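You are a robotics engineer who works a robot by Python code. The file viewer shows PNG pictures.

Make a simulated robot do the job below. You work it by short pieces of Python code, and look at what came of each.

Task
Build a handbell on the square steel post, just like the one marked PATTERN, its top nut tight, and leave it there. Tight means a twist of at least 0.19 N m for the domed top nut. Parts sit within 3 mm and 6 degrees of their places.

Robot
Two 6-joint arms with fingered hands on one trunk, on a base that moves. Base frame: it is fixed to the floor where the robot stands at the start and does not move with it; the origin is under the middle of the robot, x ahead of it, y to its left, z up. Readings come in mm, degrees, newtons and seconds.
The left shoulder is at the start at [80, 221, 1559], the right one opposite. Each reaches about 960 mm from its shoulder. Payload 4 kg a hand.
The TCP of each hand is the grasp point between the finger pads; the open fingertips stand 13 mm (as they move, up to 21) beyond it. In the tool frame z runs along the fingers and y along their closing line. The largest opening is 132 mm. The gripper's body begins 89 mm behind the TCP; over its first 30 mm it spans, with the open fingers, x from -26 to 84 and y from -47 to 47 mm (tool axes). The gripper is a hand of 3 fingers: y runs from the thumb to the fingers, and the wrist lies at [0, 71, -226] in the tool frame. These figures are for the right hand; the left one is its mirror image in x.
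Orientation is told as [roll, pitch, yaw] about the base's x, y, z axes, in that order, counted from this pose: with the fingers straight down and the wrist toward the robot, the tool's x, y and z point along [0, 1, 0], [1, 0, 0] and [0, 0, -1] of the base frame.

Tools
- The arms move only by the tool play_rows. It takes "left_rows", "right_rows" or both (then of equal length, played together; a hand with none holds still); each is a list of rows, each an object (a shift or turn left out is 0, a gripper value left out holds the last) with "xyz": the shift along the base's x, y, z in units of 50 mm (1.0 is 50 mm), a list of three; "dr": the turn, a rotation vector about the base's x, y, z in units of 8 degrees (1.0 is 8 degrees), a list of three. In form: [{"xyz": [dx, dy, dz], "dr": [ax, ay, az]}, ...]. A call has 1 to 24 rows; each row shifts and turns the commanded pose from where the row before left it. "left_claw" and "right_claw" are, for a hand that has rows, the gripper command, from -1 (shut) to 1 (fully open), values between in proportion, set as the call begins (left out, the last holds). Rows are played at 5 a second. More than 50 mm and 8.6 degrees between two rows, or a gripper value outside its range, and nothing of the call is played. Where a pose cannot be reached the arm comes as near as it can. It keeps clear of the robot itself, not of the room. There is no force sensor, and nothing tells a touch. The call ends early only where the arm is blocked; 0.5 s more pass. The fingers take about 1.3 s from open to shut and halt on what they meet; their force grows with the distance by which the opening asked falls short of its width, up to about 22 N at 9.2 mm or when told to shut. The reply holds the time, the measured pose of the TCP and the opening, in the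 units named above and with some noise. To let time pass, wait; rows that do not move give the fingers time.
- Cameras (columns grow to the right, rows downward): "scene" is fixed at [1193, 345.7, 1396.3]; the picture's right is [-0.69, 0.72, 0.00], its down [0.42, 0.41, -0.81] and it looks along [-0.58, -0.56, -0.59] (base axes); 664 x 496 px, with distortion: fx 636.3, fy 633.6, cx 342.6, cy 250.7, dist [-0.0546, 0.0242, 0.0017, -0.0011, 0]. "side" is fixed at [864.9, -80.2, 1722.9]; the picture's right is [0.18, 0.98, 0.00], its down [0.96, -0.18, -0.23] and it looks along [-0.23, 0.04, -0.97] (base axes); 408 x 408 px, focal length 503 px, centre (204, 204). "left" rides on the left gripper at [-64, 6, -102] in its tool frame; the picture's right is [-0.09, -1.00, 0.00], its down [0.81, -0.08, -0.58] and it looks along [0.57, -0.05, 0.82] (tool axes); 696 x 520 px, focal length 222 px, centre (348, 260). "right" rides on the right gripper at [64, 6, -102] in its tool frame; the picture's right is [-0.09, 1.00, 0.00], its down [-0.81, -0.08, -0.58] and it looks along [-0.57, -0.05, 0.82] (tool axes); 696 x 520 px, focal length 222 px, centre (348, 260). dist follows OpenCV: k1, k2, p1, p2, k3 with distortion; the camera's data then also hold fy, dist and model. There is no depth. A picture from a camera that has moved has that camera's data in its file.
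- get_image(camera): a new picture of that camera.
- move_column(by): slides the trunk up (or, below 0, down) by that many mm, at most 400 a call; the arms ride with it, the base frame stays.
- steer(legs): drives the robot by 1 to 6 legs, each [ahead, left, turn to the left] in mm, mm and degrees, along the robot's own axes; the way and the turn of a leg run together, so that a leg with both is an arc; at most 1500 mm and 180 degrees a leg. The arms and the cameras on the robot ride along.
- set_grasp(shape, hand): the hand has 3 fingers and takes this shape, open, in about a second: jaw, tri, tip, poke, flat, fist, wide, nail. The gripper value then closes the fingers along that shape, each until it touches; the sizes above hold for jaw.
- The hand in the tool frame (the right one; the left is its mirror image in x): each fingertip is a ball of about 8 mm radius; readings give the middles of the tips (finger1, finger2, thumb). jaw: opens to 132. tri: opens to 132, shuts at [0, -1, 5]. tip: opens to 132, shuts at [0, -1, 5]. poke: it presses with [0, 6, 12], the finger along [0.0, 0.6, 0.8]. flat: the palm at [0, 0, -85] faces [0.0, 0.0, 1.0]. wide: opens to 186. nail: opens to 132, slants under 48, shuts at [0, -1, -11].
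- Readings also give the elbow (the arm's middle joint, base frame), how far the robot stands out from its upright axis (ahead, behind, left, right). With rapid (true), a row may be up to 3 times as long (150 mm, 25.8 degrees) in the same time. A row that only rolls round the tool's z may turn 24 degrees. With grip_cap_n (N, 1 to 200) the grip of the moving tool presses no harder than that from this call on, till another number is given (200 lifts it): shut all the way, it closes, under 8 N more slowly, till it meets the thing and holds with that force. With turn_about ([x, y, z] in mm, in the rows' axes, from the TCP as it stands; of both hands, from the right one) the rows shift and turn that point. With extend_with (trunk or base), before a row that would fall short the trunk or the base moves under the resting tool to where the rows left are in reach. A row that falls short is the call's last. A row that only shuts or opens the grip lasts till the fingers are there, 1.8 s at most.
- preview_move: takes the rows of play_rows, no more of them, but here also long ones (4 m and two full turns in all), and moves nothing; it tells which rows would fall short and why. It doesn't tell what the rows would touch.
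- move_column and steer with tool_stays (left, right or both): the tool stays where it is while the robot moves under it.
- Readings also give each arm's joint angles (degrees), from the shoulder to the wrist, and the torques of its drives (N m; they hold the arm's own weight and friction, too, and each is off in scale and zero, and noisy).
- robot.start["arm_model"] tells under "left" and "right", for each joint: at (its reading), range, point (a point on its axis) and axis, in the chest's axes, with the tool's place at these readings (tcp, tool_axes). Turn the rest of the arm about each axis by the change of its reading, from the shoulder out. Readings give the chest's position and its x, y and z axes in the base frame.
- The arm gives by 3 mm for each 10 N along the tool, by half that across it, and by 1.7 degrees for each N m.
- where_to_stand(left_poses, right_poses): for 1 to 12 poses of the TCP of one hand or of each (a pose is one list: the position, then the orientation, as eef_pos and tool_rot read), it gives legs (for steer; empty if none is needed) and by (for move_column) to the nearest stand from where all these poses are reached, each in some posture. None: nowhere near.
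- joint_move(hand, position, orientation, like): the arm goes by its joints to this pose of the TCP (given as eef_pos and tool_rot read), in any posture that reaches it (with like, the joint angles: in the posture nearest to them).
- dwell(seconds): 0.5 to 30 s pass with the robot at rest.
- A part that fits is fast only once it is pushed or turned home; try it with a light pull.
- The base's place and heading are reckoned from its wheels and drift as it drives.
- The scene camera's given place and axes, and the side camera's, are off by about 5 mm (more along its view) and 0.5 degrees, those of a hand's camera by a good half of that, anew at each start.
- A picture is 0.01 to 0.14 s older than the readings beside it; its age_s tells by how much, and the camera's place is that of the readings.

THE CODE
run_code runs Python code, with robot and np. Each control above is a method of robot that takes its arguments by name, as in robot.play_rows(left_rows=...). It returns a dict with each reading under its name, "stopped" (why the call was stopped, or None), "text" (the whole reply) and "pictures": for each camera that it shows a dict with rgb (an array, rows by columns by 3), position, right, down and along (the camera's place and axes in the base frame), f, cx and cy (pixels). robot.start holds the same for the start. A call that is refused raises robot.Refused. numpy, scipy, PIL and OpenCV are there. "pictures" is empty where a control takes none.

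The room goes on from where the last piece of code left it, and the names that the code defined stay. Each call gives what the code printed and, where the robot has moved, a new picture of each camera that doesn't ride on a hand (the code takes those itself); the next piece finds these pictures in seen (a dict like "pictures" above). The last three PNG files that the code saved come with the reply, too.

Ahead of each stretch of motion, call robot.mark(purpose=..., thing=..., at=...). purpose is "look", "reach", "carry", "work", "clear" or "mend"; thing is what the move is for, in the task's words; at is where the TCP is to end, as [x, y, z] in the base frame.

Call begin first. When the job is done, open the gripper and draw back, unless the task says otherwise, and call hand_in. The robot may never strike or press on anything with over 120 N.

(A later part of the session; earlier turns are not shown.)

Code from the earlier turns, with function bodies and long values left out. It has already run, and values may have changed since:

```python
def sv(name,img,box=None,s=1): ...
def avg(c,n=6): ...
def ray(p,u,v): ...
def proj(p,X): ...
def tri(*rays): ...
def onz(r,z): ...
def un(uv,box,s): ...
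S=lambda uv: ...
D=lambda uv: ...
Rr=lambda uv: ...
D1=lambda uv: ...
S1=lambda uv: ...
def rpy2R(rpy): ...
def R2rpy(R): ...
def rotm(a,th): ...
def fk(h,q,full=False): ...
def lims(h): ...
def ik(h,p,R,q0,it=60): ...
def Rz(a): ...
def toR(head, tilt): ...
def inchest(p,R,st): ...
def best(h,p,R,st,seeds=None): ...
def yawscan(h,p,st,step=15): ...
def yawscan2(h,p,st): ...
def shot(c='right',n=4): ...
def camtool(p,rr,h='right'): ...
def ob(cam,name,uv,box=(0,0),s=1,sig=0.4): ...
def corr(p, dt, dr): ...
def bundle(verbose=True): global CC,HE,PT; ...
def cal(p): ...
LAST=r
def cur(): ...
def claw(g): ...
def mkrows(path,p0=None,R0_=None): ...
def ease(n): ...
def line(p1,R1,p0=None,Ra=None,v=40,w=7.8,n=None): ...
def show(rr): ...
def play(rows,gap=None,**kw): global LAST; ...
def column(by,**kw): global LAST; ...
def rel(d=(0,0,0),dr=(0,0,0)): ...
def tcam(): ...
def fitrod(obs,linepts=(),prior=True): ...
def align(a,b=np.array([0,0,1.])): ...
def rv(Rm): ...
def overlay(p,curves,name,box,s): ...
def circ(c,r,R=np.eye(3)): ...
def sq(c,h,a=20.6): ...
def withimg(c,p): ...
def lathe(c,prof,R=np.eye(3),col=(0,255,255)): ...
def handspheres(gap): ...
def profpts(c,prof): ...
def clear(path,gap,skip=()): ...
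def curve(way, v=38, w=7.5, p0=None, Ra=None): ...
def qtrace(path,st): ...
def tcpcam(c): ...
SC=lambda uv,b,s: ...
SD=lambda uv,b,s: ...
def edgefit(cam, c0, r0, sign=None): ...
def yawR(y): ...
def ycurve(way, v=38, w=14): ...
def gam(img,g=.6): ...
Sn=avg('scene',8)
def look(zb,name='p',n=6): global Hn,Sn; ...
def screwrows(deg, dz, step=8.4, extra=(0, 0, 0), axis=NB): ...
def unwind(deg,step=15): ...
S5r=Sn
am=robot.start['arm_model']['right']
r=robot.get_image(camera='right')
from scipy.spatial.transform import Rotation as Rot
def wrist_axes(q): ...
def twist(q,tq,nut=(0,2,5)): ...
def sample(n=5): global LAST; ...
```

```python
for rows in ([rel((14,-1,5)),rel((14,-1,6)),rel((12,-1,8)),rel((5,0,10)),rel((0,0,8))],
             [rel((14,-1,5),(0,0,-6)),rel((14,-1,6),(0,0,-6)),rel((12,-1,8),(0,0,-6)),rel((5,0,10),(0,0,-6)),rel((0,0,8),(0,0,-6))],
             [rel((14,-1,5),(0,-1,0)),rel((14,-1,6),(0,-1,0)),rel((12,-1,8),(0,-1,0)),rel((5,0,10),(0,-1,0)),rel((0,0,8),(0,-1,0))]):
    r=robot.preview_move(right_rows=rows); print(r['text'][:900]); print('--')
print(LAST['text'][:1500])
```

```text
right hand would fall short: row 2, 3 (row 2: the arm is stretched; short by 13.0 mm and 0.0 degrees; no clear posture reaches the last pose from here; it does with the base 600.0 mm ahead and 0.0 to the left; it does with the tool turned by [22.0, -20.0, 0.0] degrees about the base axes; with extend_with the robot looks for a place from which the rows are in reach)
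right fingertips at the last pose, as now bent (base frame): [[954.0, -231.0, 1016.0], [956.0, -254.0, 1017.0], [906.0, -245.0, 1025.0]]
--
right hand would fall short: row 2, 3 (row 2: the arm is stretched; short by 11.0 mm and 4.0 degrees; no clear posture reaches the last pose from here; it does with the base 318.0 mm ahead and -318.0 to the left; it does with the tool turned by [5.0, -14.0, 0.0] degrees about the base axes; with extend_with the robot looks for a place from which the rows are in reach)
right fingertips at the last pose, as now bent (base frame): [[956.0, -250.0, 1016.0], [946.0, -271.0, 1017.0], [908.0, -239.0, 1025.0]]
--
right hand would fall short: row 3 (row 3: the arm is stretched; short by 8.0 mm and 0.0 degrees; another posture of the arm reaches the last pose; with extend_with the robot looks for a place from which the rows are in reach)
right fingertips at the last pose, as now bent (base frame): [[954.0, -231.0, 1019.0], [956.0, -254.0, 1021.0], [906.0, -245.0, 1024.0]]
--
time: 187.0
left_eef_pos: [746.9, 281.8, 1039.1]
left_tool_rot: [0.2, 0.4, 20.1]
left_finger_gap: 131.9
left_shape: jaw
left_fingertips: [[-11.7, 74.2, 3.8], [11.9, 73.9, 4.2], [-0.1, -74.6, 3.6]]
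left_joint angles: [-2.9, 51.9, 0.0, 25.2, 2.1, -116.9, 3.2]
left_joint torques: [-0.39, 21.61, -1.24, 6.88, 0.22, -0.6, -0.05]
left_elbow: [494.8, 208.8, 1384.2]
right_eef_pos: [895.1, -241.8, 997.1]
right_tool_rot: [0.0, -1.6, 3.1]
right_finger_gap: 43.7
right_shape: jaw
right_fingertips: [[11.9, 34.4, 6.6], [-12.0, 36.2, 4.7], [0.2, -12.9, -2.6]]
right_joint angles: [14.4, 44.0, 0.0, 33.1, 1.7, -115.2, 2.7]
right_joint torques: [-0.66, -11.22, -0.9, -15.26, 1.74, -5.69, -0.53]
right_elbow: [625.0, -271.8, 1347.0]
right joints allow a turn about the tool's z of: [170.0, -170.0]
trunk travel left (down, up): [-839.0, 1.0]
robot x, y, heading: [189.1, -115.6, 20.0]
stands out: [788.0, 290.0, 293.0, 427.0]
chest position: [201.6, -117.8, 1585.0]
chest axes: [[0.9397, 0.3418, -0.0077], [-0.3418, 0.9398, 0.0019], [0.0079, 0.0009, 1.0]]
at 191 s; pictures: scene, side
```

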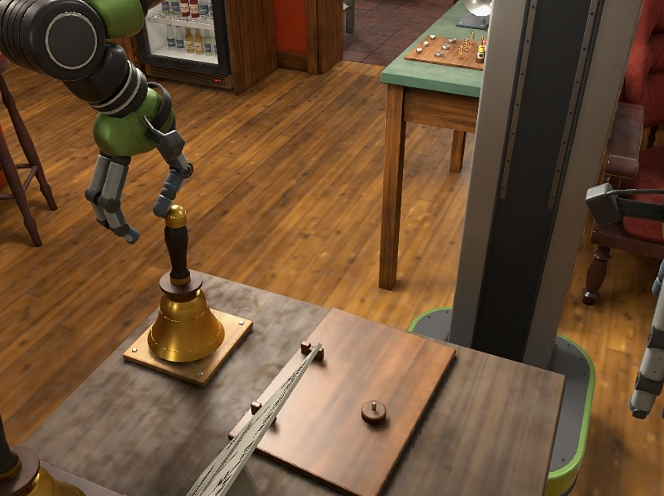

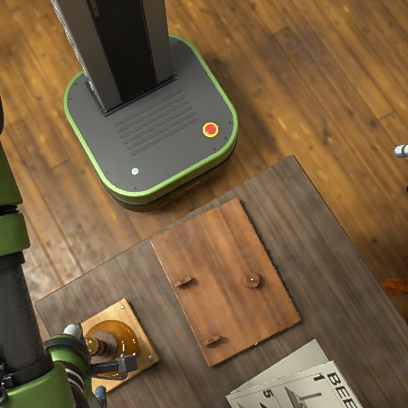

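```python
rows=[rel((10,-1,5),(0,-2.5,0)),rel((10,-1,6),(0,-2.5,0)),rel((8,-1,8),(0,-2,0)),rel((3,0,10),(0,-1,0)),rel((0,0,10),(0,-1,0))]
r=robot.preview_move(right_rows=rows); print(r['text'][:400])
robot.mark(purpose='mend',thing='domed top nut',at=[905,-245,1024])
play(rows,gap=14)
look(973.2,n=10)
S7r=Sn;H7r=Hn
```

```text
right hand would fall short: row 4, 5 (row 4: joint 5 at its end (1 is at the shoulder); short by 3.0 mm and 0.0 degrees; no clear posture reaches the last pose from here; it does with the base 600.0 mm ahead and 0.0 to the left; it does with the tool turned by [11.0, -10.0, 2.0] degrees about the base axes; with extend_with the robot looks for a place from which the rows are in reach)
right finge
t 194.9 stopped None pos [907.7, -243.2, 1012.2] rot [-0.4, -8.1, 3.5] gap 13.1 tips [[12.4, 13.4, 4.8], [-11.5, 15.6, 5.0], [0.0, -14.9, 3.7]]
   q [14.5, 39.2, 0.0, 45.3, 0.9, -116.1, 2.5] tq [3.33, 20.78, -1.4, 9.42, -0.14, -0.34, 0.0] chest [195.2, -117.9, 1585.8]
at 195 s; pictures: scene, side, p1.png, p2.png
```

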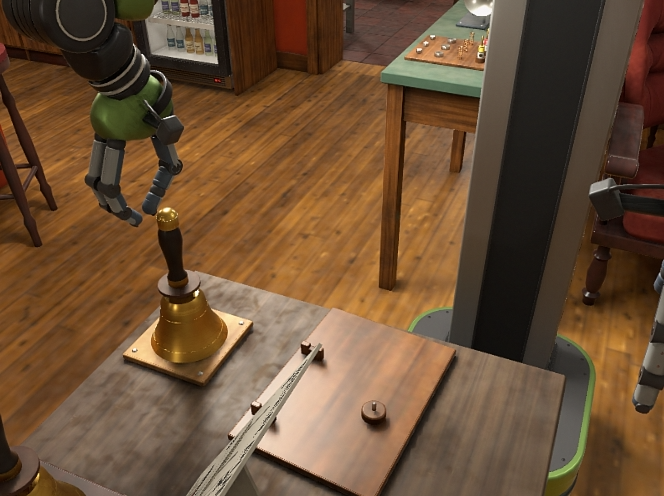

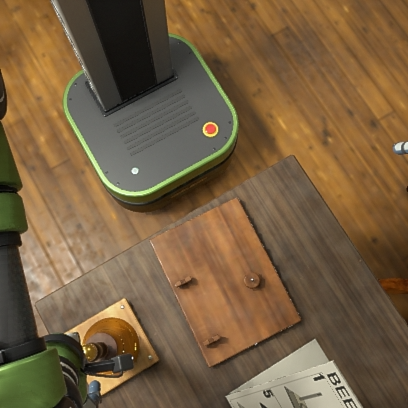

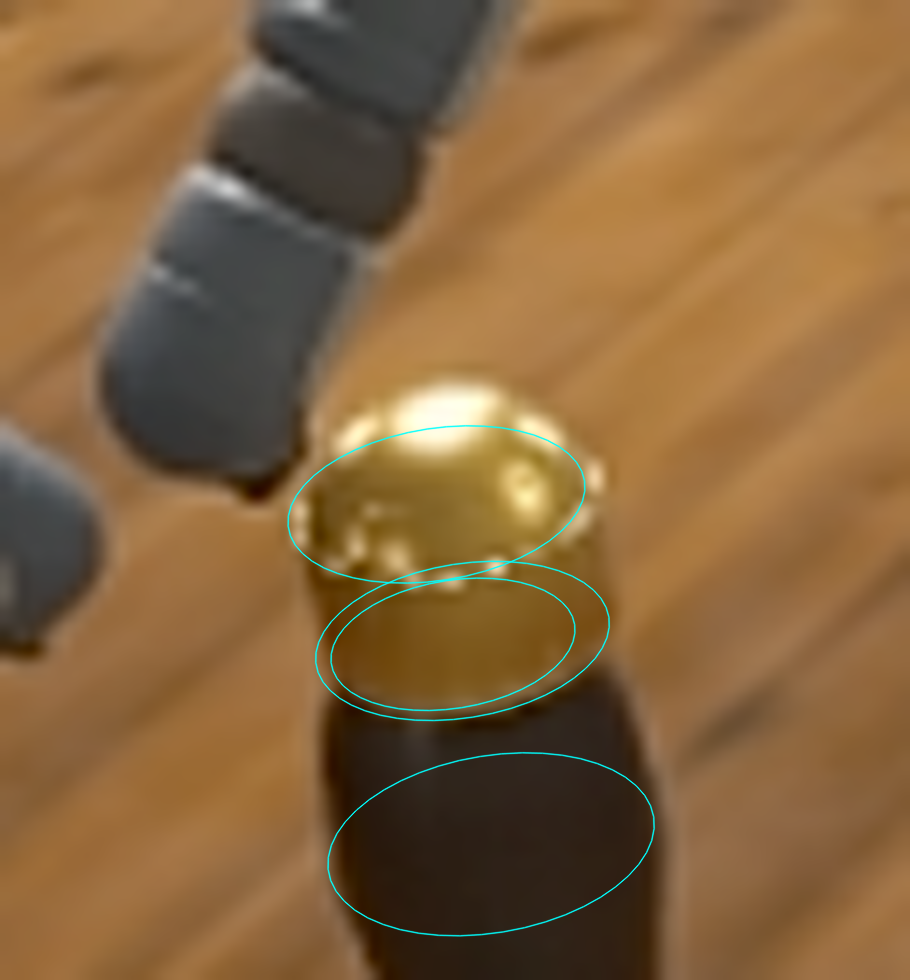

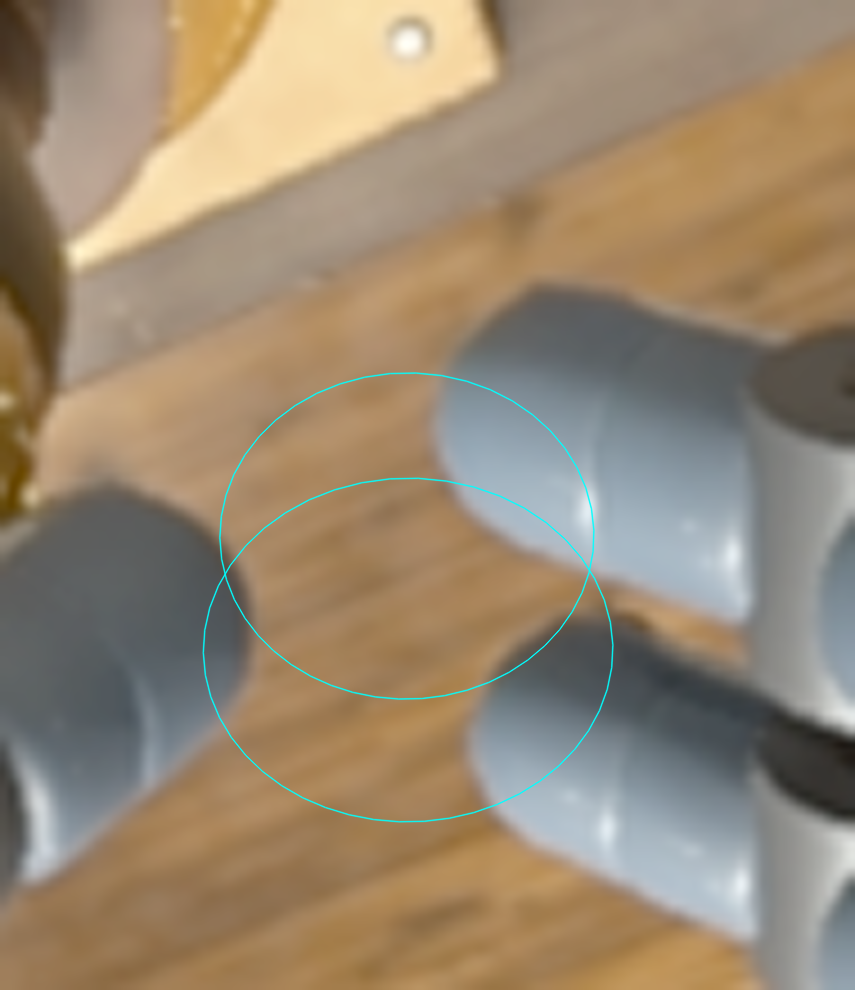

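```python
from PIL import Image
def crop(S,box,s): 
    a=gam(S['rgb'],.75); return Image.fromarray(np.clip(a,0,255).astype(np.uint8)).crop(box).resize(((box[2]-box[0])*s,(box[3]-box[1])*s),Image.BICUBIC)
box=(115,195,260,395)
A=crop(S5r,box,4);B=crop(S7r,box,4)
D=np.clip(np.abs(np.asarray(A).astype(int)-np.asarray(B).astype(int))*4,0,255).astype(np.uint8)
W=Image.new('RGB',(A.width*3,A.height)); W.paste(A,(0,0));W.paste(B,(A.width,0));W.paste(Image.fromarray(D),(2*A.width,0));W.save('cmp.png')
def path_rows(way):
    # way: list of (p,R); rows between successive poses
    rows=[]
    for (p0,R0),(p1,R1) in zip(way[:-1],way[1:]):
        rows.append(rel(np.array(p1)-np.array(p0),np.degrees(Rot.from_matrix(R1@R0.T).as_rotvec())))
    return rows
p,R=cur()
way=[(p,R)]
for (x,y,z,pit,yaw) in [(905,-243.2,1019,-8.1,11.5),(900,-243.2,1026,-8.1,19.5),(893,-243.2,1030,-7.5,27.5),(886,-243.2,1031,-6,35.5),(880,-243.2,1030,-4,43.5)]:
    Rw=Rot.from_rotvec([0,np.radians(pit),0]).as_matrix()@rpy2R([0,0,yaw]); way.append((np.array([x,y,z]),Rw))
rowsA=path_rows(way)
print([np.linalg.norm(r['dr'])*8 for r in rowsA])
print(robot.preview_move(right_rows=rowsA)['text'][:600])
```

```text
[np.float64(8.035497275929266), np.float64(7.9999999999999964), np.float64(8.02243198433993), np.float64(8.139185669399485), np.float64(8.245817075989745)]
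right hand would fall short: row 1, 2, 3, 4 (row 1: joint 5 at its end (1 is at the shoulder); short by 7.0 mm and 5.0 degrees; no clear posture reaches the last pose from here; it does with the base 212.0 mm ahead and 212.0 to the left; it does with the tool turned by [10.0, -11.0, 1.0] degrees about the base axes; with extend_with the robot looks for a place from which the rows are in reach)
right fingertips at the last pose, as now bent (base frame): [[881.0, -225.0, 1026.0], [898.0, -241.0, 1027.0], [868.0, -253.0, 1026.0]]
at 195 s; pictures: scene, side, cmp.png
```

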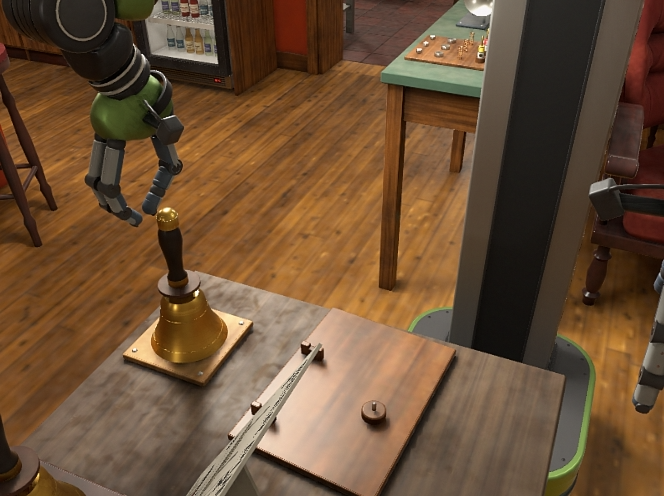

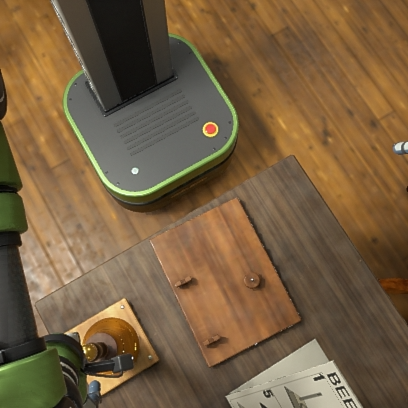

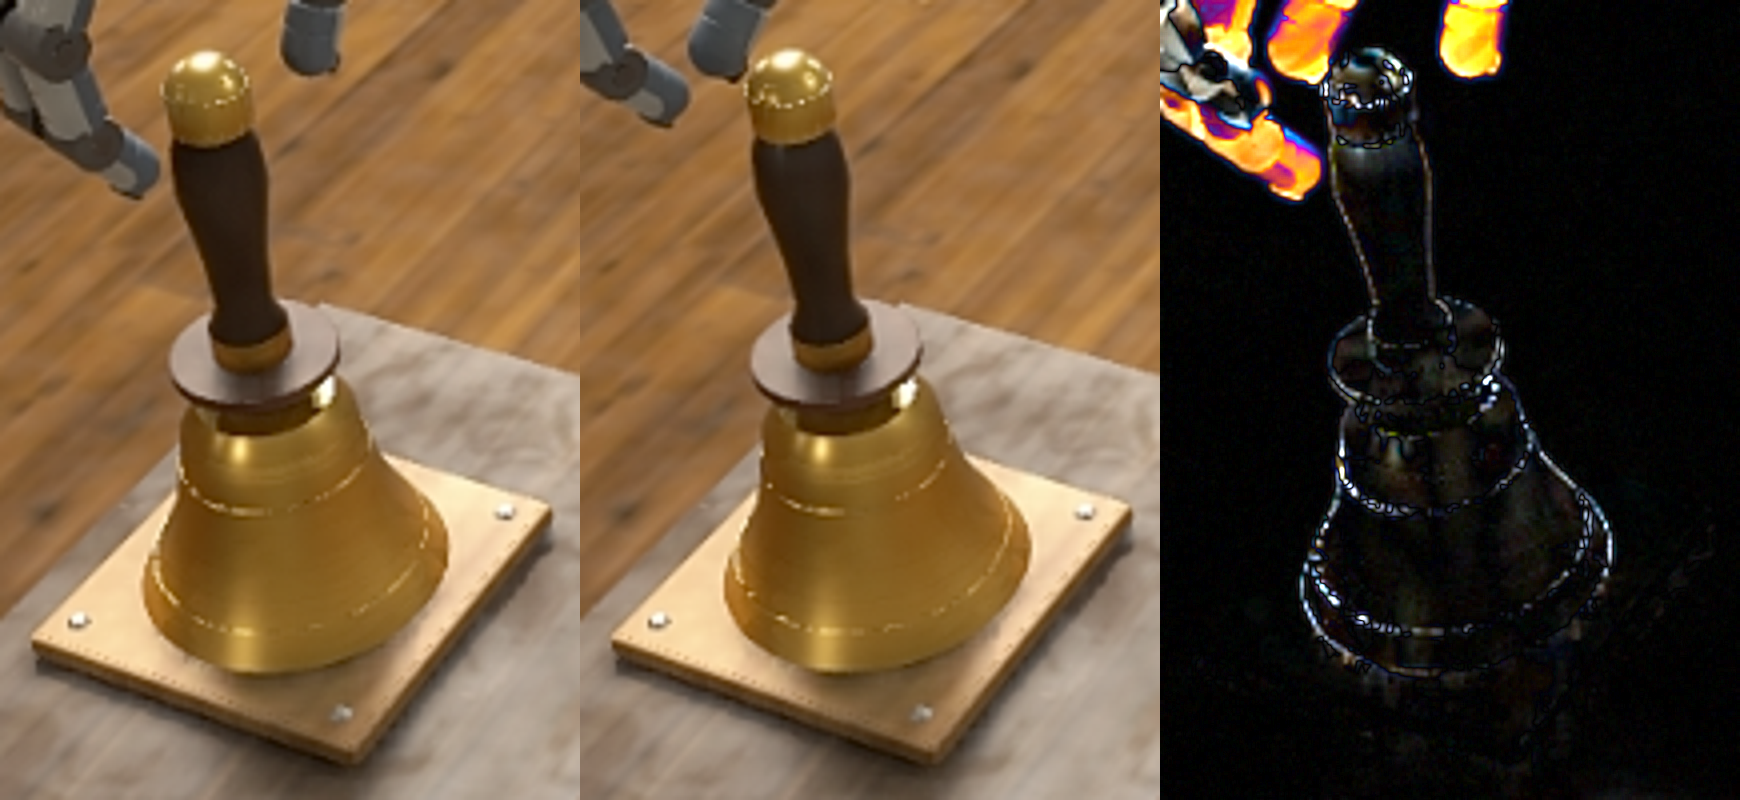

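```python
def mk(wp):
    p,R=cur(); way=[(p,R)]
    for (x,y,z,pit,yaw) in wp:
        Rw=Rot.from_rotvec([0,np.radians(pit),0]).as_matrix()@rpy2R([0,0,yaw]); way.append((np.array([x,y,z]),Rw))
    return path_rows(way)
wp=[(908,-243.2,1019,-12.5,10),(905,-243.2,1026,-15.5,17.5),(898,-243.2,1028,-15.5,25.8),(890,-243.2,1028,-14,34),(883,-243.2,1027,-11.5,42),(878,-243.2,1025,-9,50),(876,-243.2,1023,-6,57.8),(876,-243,1021,-3,65.6),(876,-243,1019,0,73.4)]
rowsA=mk(wp)
print(np.round([np.linalg.norm(r['dr'])*8 for r in rowsA],2))
print(robot.preview_move(right_rows=rowsA)['text'][:600])
```

```text
[7.88 8.08 8.3  8.34 8.38 8.38 8.36 8.36 8.36]
right hand would fall short: row 1, 2, 3, 4, 5 (row 1: joint 5 at its end (1 is at the shoulder); short by 6.0 mm and 4.0 degrees; another posture of the arm reaches the last pose; with extend_with the robot looks for a place from which the rows are in reach)
right fingertips at the last pose, as now bent (base frame): [[868.0, -226.0, 1015.0], [891.0, -232.0, 1015.0], [871.0, -257.0, 1016.0]]
at 195 s; pictures: scene, side
```

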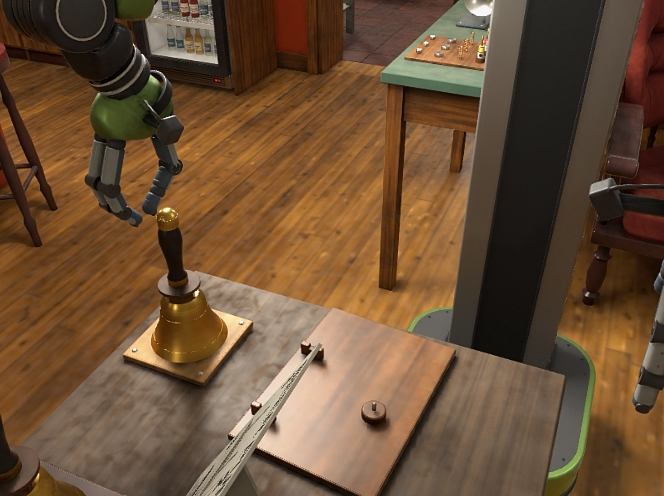

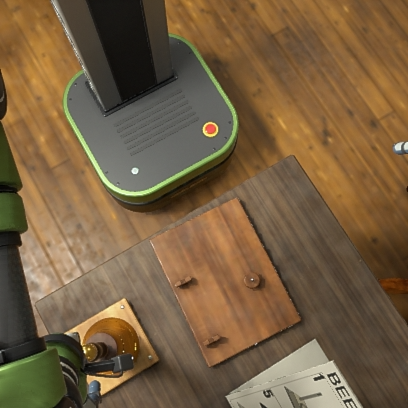

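```python
from scipy.optimize import least_squares
Cp=np.array(LAST['chest position']); CA=np.array(LAST['chest axes']).T
def fkb(q):
    _,_,t,TA=wrist_axes(q); return Cp+CA@t, CA@TA
q0=np.array(LAST['right_joint angles'])
pf,Rf=fkb(q0); p,R=cur(); off=p-pf; print(off, np.degrees(Rot.from_matrix(R@Rf.T).as_rotvec()))
def ik(p,R,qs):
    idx=[0,1,3,4,5,6]
    def f(x):
        q=np.zeros(7);q[idx]=x; a,b=fkb(q); return np.r_[a+off-p,200*Rot.from_matrix(b@R.T).as_rotvec()]
    s=least_squares(f,np.array(qs)[idx]); q=np.zeros(7);q[idx]=s.x; return q,np.linalg.norm(s.fun)
def RR(pit,yaw,roll=0): return Rot.from_rotvec([np.radians(roll),np.radians(pit),0]).as_matrix()@rpy2R([0,0,yaw])
for z in (1012,1022):
  for x in (908,890):
    for pit in (-16,-8,0):
        print(z,x,pit,[ (yaw,)+tuple(np.round(ik(np.array([x,-243,z]),RR(pit,yaw),q0)[0][[3,5]]).astype(int).tolist()) for yaw in (-40,-25,-10,3,20,40,55)])
```

```text
[ 3.942  2.781 -3.049] [-0.023  0.289  0.178]
1012 908 -16 [(-40, 64, -107), (-25, 61, -111), (-10, 59, -113), (3, 58, -114), (20, 59, -114), (40, 61, -110), (55, 63, -106)]
1012 908 -8 [(-40, 52, -110), (-25, 48, -113), (-10, 45, -115), (3, 44, -116), (20, 45, -115), (40, 49, -112), (55, 53, -108)]
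1012 908 0 [(-40, 34, -109), (-25, 24, -110), (-10, 12, -107), (3, 12, -107), (20, 12, -107), (40, 27, -110), (55, 36, -108)]
1012 890 -16 [(-40, 69, -108), (-25, 67, -113), (-10, 65, -116), (3, 64, -117), (20, 65, -116), (40, 66, -112), (55, 69, -107)]
1012 890 -8 [(-40, 59, -112), (-25, 55, -116), (-10, 53, -119), (3, 52, -119), (20, 53, -119), (40, 56, -115), (55, 59, -111)]
1012 890 0 [(-40, 45, -113), (-25, 39, -116), (-10, 35, -118), (3, 33, -118), (20, 35, -118), (40, 40, -116), (55, 46, -112)]
1022 908 -16 [(-40, 66, -108), (-25, 63, -112), (-10, 61, -115), (3, 60, -116), (20, 61, -115), (40, 63, -112), (55, 65, -107)]
1022 908 -8 [(-40, 54, -111), (-25, 51, -115), (-10, 48, -117), (3, 47, -118), (20, 48, -117), (40, 51, -114), (55, 55, -110)]
1022 908 0 [(-40, 38, -111), (-25, 30, -113), (-10, 23, -113), (3, 18, -112), (20, 22, -113), (40, 32, -113), (55, 40, -110)]
1022 890 -16 [(-40, 71, -110), (-25, 68, -114), (-10, 67, -117), (3, 66, -118), (20, 66, -118), (40, 68, -114), (55, 70, -109)]
1022 890 -8 [(-40, 61, -114), (-25, 58, -118), (-10, 55, -120), (3, 54, -121), (20, 55, -121), (40, 58, -117), (55, 61, -112)]
1022 890 0 [(-40, 47, -115), (-25, 42, -119), (-10, 38, -120), (3, 37, -121), (20, 38, -120), (40, 43, -118), (55, 49, -114)]
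at 195 s; pictures: none, as the robot has not moved
```

```python
cands={'a':[(912,-243.2,1013,-14,8),(914,-243.2,1014,-17,15.5),(914,-243.2,1016,-17,23.8),(913,-243.2,1018,-16,32),(910,-243.2,1020,-14,40),(905,-243.2,1022,-11.5,48),(897,-243.2,1022,-8.5,55.8),(888,-243,1022,-5.5,63.6),(881,-243,1020,-2.5,71.4),(877,-243,1018,0,79.4)],
'b':[(916,-243.2,1013,-14,8),(920,-243.2,1014,-17,15.5),(920,-243.2,1016,-17,23.8),(918,-243.2,1018,-16,32),(914,-243.2,1020,-14,40),(908,-243.2,1022,-11.5,48),(899,-243.2,1022,-8.5,55.8),(890,-243,1022,-5.5,63.6),(882,-243,1020,-2.5,71.4),(877,-243,1018,0,79.4)]}
for k,wp in cands.items():
    print(k,[round(ik(np.array(w[:3]),RR(w[3],w[4]),q0)[0][5],1) for w in wp])
    rowsA=mk(wp); print(np.round([np.linalg.norm(r['dr'])*8 for r in rowsA],2))
    print(robot.preview_move(right_rows=rowsA)['text'][:600])
```

```text
a [np.float64(-114.6), np.float64(-113.1), np.float64(-112.7), np.float64(-112.2), np.float64(-112.0), np.float64(-111.6), np.float64(-111.1), np.float64(-110.2), np.float64(-108.4), np.float64(-105.7)]
[7.44 8.08 8.3  8.26 8.25 8.38 8.36 8.36 8.36 8.38]
every row is in reach
right fingertips at the last pose, as now bent (base frame): [[867.0, -227.0, 1014.0], [891.0, -230.0, 1014.0], [873.0, -258.0, 1015.0]]
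b [np.float64(-114.0), np.float64(-112.3), np.float64(-111.8), np.float64(-111.5), np.float64(-111.4), np.float64(-111.2), np.float64(-110.8), np.float64(-110.0), np.float64(-108.3), np.float64(-105.7)]
[7.44 8.08 8.3  8.26 8.25 8.38 8.36 8.36 8.36 8.38]
every row is in reach
right fingertips at the last pose, as now bent (base frame): [[867.0, -227.0, 1014.0], [891.0, -230.0, 1014.0], [873.0, -258.0, 1015.0]]
at 195 s; pictures: scene, side
```

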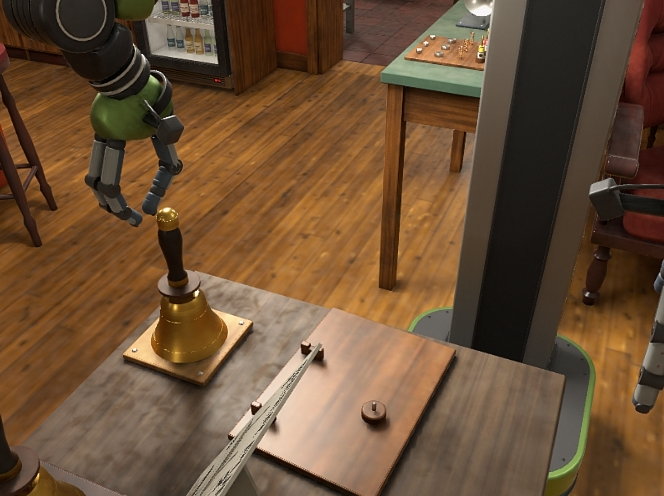

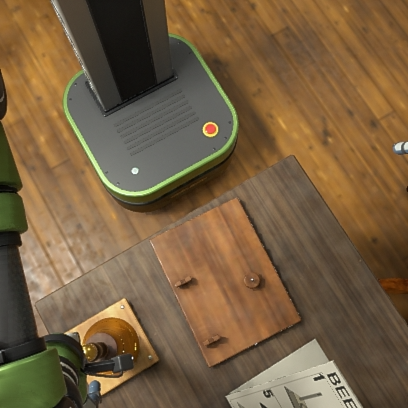

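```python
robot.mark(purpose='mend',thing='domed top nut',at=[878,-242,982])
play(mk(cands['a']))
assert LAST['stopped'] is None and abs(LAST['right_tool_rot'][2]-79.4)<4
p,R=cur(); y0=LAST['right_tool_rot'][2]
n=11; tgt=np.array([877.8,-242.0,982.0])
wp=[]
for i in range(1,n+1):
    s=min(1,i/4); u=np.clip((i-3)/(n-3),0,1); u=u*u*(3-2*u)*.5+u*.5
    wp.append((p[0]+(tgt[0]-p[0])*s,p[1]+(tgt[1]-p[1])*s,p[2]+(tgt[2]-p[2])*u,0,y0+(170-y0)*i/n))
rows=mk(wp); print(np.round([np.linalg.norm(r['dr'])*8 for r in rows],2))
play(rows,gap=56)
look(972.8,n=8)
B0=sample(5)
```

```text
t 197.5 stopped None pos [876.6, -243.8, 1020.3] rot [-0.2, -0.1, 79.2] gap 14.3 tips [[12.3, 14.5, 5.2], [-11.5, 15.6, 5.0], [0.3, -16.4, 3.7]]
   q [7.1, 29.0, 0.0, 62.7, -37.7, -106.0, -72.3] tq [1.77, 18.28, -0.17, 9.85, -0.86, -0.17, -0.13] chest [195.2, -117.8, 1585.8]
[8.26 8.25 8.25 8.25 8.25 8.25 8.25 8.25 8.25 8.25 8.25]
t 200.3 stopped None pos [876.7, -240.8, 981.0] rot [0.1, -0.5, 169.8] gap 55.6 tips [[11.9, 35.4, 5.3], [-11.9, 36.0, 5.5], [-0.6, -37.0, 3.4]]
   q [11.4, 13.9, 0.0, 79.0, -14.5, -55.4, -157.0] tq [3.16, 14.49, -0.67, 11.63, -0.29, 0.23, -0.03] chest [194.8, -118.5, 1586.5]
pose [ 876.68 -240.62  980.98   -0.1    -0.4   169.7 ] tips [[11.9, 35.4, 5.3], [-11.9, 36.0, 5.5], [-0.6, -37.0, 3.4]]
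 tq [ 3.27 14.28 -0.93 11.03 -0.34  0.23 -0.07] sd [0.47 0.26 0.18 0.51 0.04 0.04 0.04] twist 0.037 +- 0.018 F [ 1.1 -1.4 -0.4]
at 203 s; pictures: scene, side, p1.png, p2.png
```

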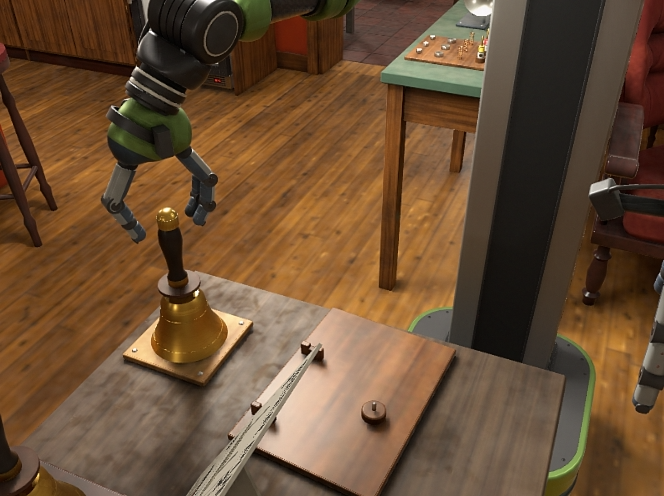

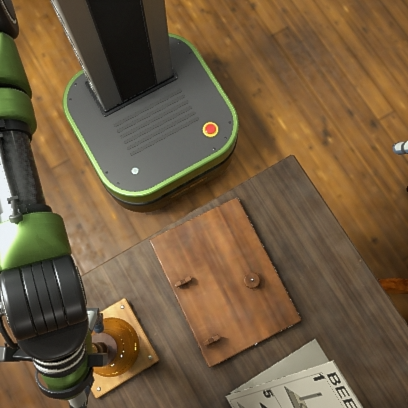

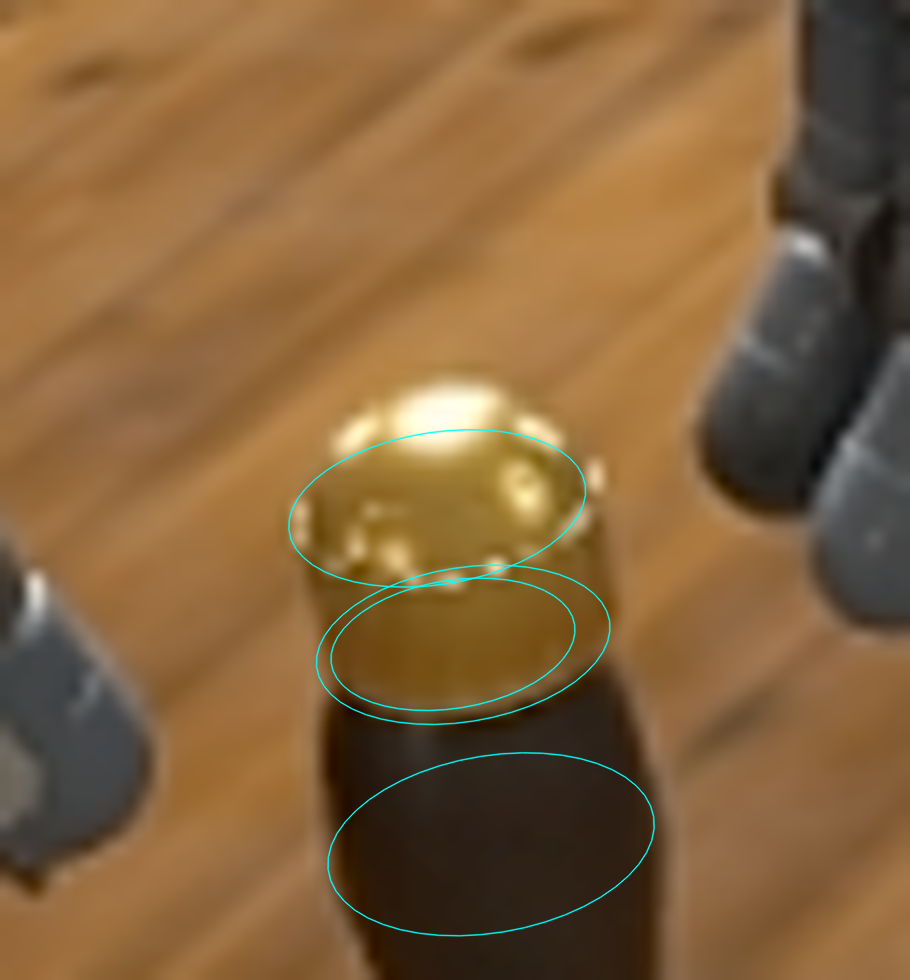

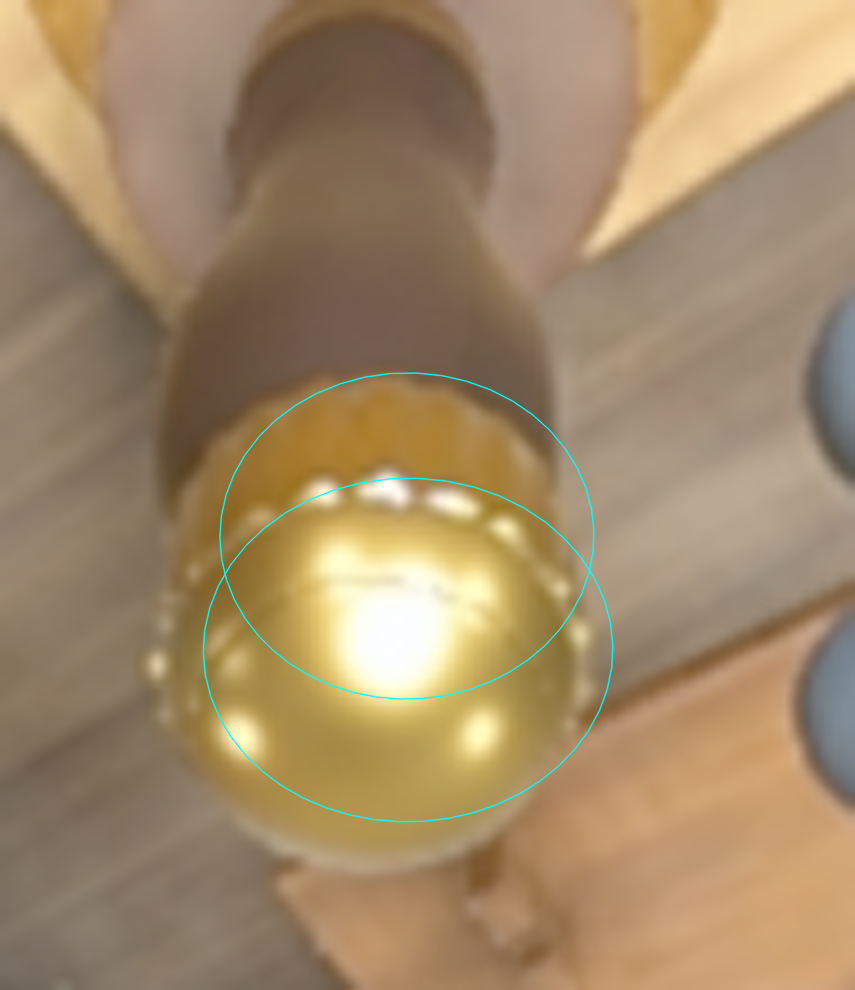

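```python
robot.mark(purpose='work',thing='domed top nut',at=[877,-242.5,981])
play([rel((0.5,-2.1,0.3)),rel(),rel(),rel(),rel(),rel()],gap=9,grip_cap_n=22)
B1=sample(3)
look(972.8,n=6); G0=Hn
```

```text
t 204.6 stopped None pos [879.9, -241.9, 985.3] rot [-0.1, 0.2, 169.8] gap 13.3 tips [[12.2, 8.5, 4.6], [-12.1, 14.8, 4.6], [-0.6, -11.9, 2.3]]
   q [11.7, 13.9, 0.0, 79.4, -14.3, -55.2, -157.2] tq [2.53, 9.42, -1.01, 5.69, -0.3, -0.39, -0.3] chest [194.3, -118.4, 1586.5]
pose [ 878.9  -246.9   985.77   -0.1    -0.1   169.57] tips [[12.0, 3.0, 1.8], [-12.0, 17.0, 5.2], [0.1, -10.2, 1.2]]
 tq [-1.49  9.31 -0.82  5.56  2.36  0.01  0.58] sd [0.44 0.82 0.28 0.91 0.53 0.27 0.29] twist -0.385 +- 0.046 F [-9.6  3.7  1.1]
at 206 s; pictures: scene, side, p1.png, p2.png
```

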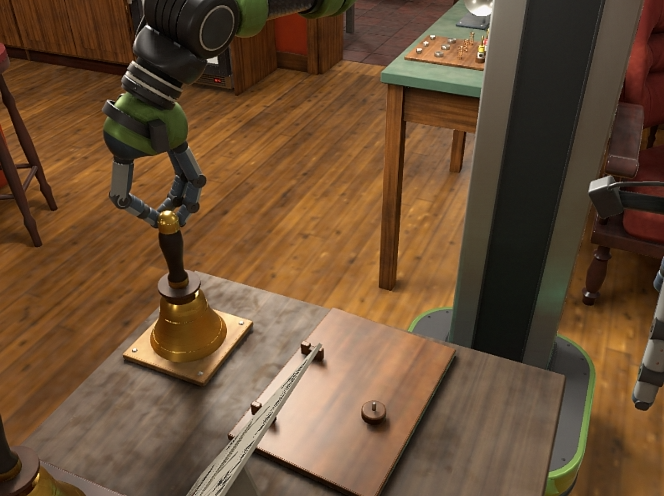

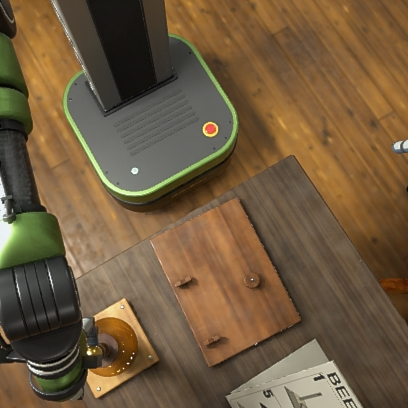

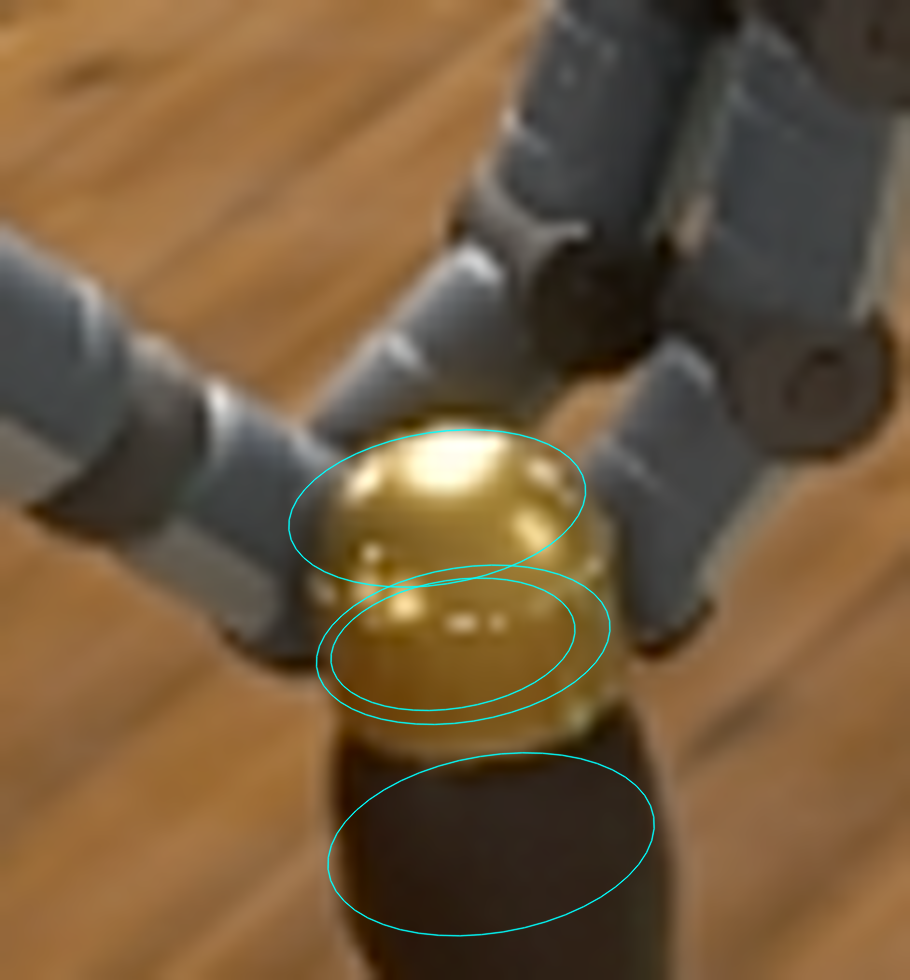

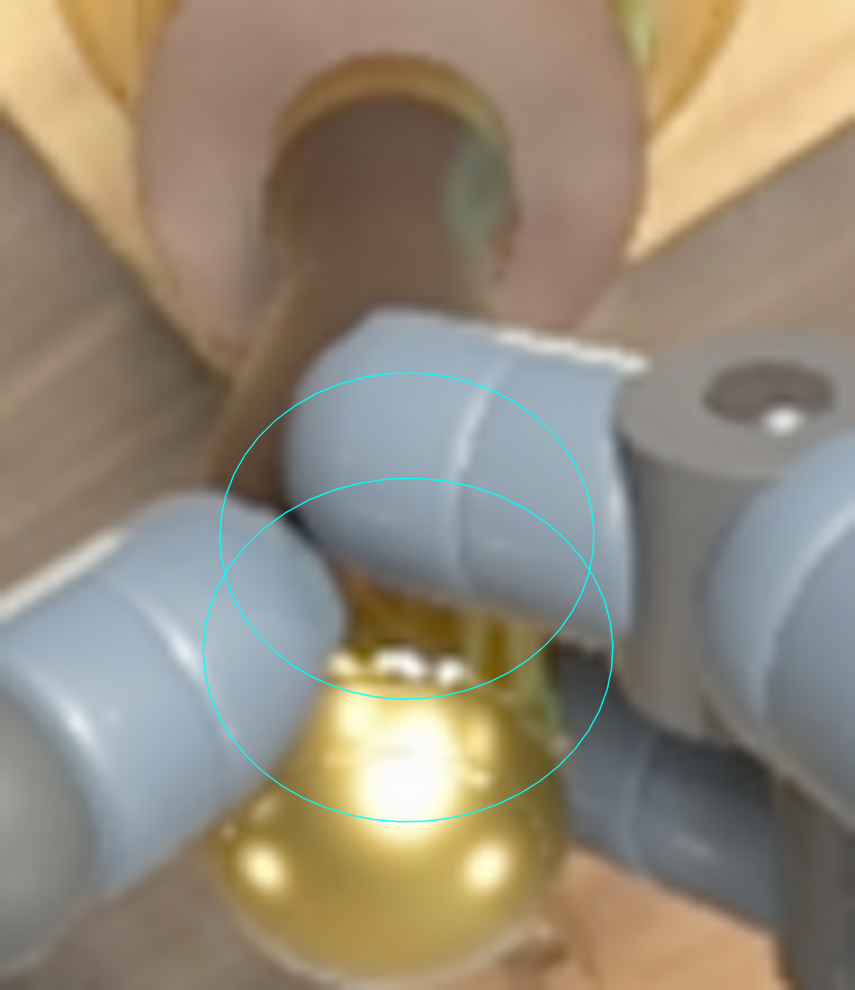

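```python
play([rel()],gap=56)
look(972.8,n=10); S8r=Sn; H8r=Hn
r=robot.get_image(camera='right'); Image.fromarray(r['pictures']['right']['rgb']).save('full.png')
```

```text
t 207.8 stopped None pos [878.9, -242.8, 981.0] rot [0.1, -0.4, 169.8] gap 56.1 tips [[12.1, 36.7, 5.1], [-11.5, 35.6, 4.5], [0.1, -36.9, 4.3]]
   q [11.7, 13.8, 0.0, 79.0, -14.3, -55.2, -157.3] tq [3.25, 14.78, -1.34, 10.32, -0.36, 0.25, -0.01] chest [194.2, -118.7, 1584.7]
at 208 s; pictures: scene, side, p1.png, p2.png, full.png
```

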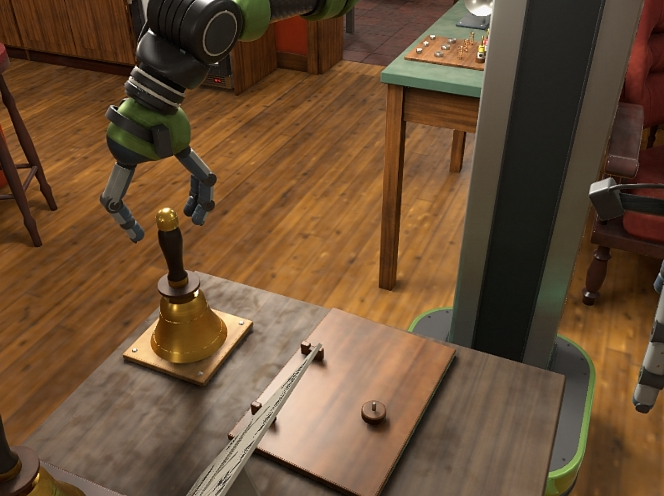

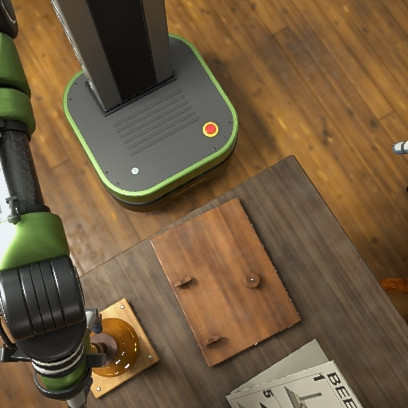

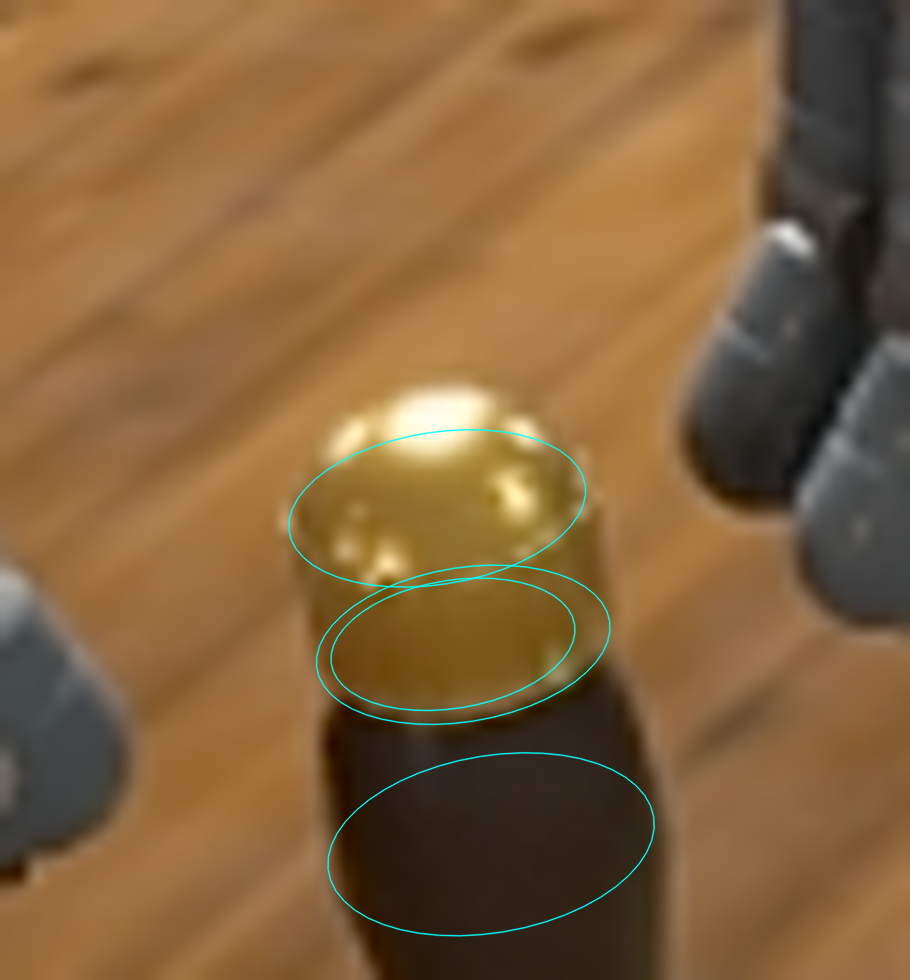

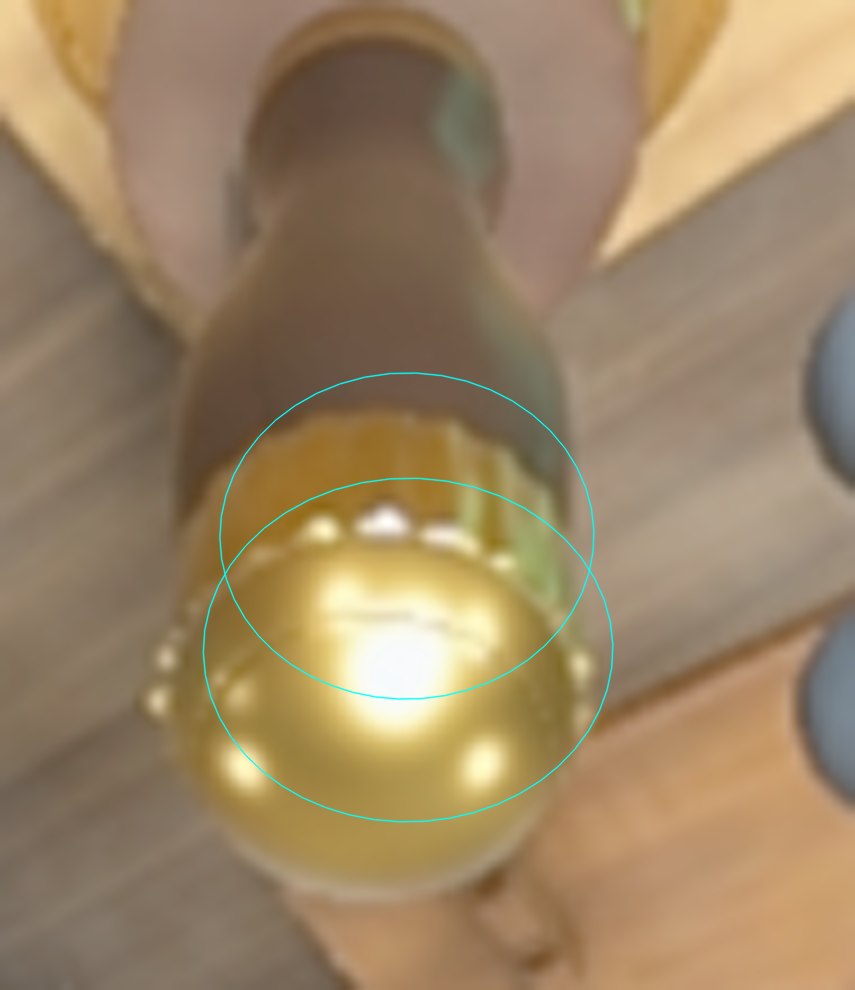

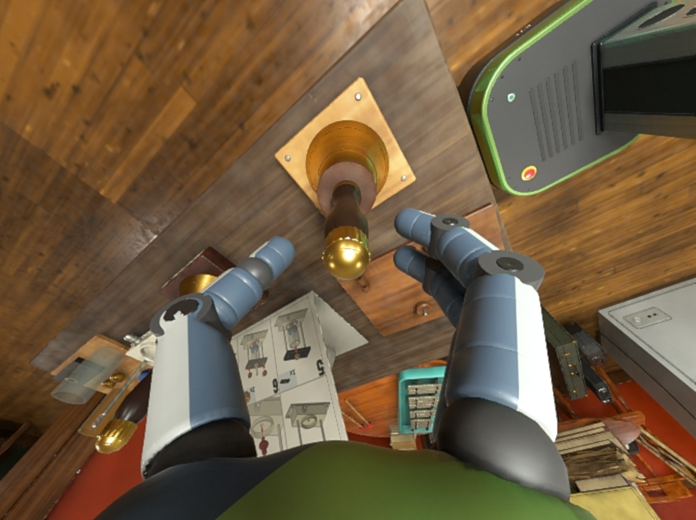

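```python
def ecc(tips):
    a,b,c=[np.array(t[:2],float) for t in tips]
    A=2*np.array([b-a,c-a]); r=np.array([b@b-a@a,c@c-a@a]); o=np.linalg.solve(A,r); return np.r_[o,np.linalg.norm(a-o)]
def rd(tag=''):
    t,F=twist(LAST['right_joint angles'],LAST['right_joint torques'])
    print(tag,'t',LAST['time'],'pos',LAST['right_eef_pos'],'yaw',LAST['right_tool_rot'][2],'tips',LAST['right_fingertips'],'nut',ecc(LAST['right_fingertips']).round(1),'tw %.2f'%t,'F',F.round(1),'tq',LAST['right_joint torques'])
    return t,F,ecc(LAST['right_fingertips'])
def watch(n,lim=4.5):
    global LAST
    out=[]
    for i in range(n):
        LAST=robot.dwell(seconds=0.5); t,F,e=rd(' '); out.append(np.r_[t,F,e])
        if abs(e[0])>lim: print('off centre'); break
    o=np.array(out); print(' mean twist %.3f F %s'%(o[:,0].mean(),o[:,1:4].mean(0).round(1))); return o
play([rel((0.0,0.6,2.4))])
Ho=shot(n=4)
play([rel()],gap=0,grip_cap_n=10); rd('closed')
W=watch(4)
look(972.8,n=6); G0=Hn
```

```text
t 208.7 stopped None pos [878.0, -242.8, 983.5] rot [0.1, -0.4, 169.8] gap 55.7 tips [[12.1, 36.7, 5.1], [-11.5, 35.6, 4.5], [0.1, -36.9, 4.3]]
   q [11.6, 13.8, 0.0, 79.3, -14.3, -55.6, -157.4] tq [2.55, 15.23, -0.38, 11.04, -0.34, 0.14, -0.18] chest [194.2, -118.5, 1584.7]
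t 211.0 stopped None pos [878.4, -241.8, 983.2] rot [0.1, -0.4, 169.8] gap 18.0 tips [[12.0, 16.0, 4.9], [-11.5, 16.0, 4.7], [-0.4, -16.2, 3.4]]
   q [11.6, 14.0, 0.0, 79.1, -14.3, -55.5, -157.3] tq [3.12, 14.18, -0.03, 10.46, -0.17, 0.18, 0.03] chest [194.2, -118.7, 1584.7]
closed t 211.0 pos [878.4, -241.8, 983.2] yaw 169.8 tips [[12.0, 16.0, 4.9], [-11.5, 16.0, 4.7], [-0.4, -16.2, 3.4]] nut [ 0.2  2.  18.2] tw 0.09 F [ 0.5 -1.  -0.3] tq [3.12, 14.18, -0.03, 10.46, -0.17, 0.18, 0.03]
  t 211.5 pos [878.2, -241.8, 983.3] yaw 169.8 tips [[12.0, 16.0, 4.9], [-11.5, 16.0, 4.7], [-0.2, -16.1, 4.5]] nut [ 0.2  2.1 18.2] tw 0.13 F [ 0.6 -1.  -0.3] tq [2.78, 13.66, -0.97, 11.46, -0.18, 0.16, 0.06]
  t 212.0 pos [878.2, -241.8, 983.3] yaw 169.8 tips [[12.0, 16.0, 4.9], [-11.5, 16.0, 4.7], [-0.2, -16.1, 4.5]] nut [ 0.2  2.1 18.2] tw -0.06 F [ 0.5 -0.8 -0.2] tq [3.34, 13.69, -0.64, 10.36, -0.18, 0.16, -0.1]
  t 212.5 pos [878.2, -241.8, 983.3] yaw 169.8 tips [[12.0, 16.0, 4.9], [-11.5, 16.0, 4.7], [-0.2, -16.1, 4.5]] nut [ 0.2  2.1 18.2] tw 0.06 F [ 0.1 -0.9 -0.3] tq [3.42, 14.23, -0.99, 10.4, -0.08, 0.19, 0.04]
  t 213.1 pos [878.2, -241.8, 983.3] yaw 169.8 tips [[12.0, 16.0, 4.9], [-11.5, 16.0, 4.7], [-0.2, -16.1, 4.5]] nut [ 0.2  2.1 18.2] tw 0.08 F [ 0.8 -1.  -0.3] tq [2.81, 13.51, -0.68, 10.04, -0.25, 0.15, -0.01]
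 mean twist 0.051 F [ 0.5 -0.9 -0.3]
at 213 s; pictures: scene, side, p1.png, p2.png
```

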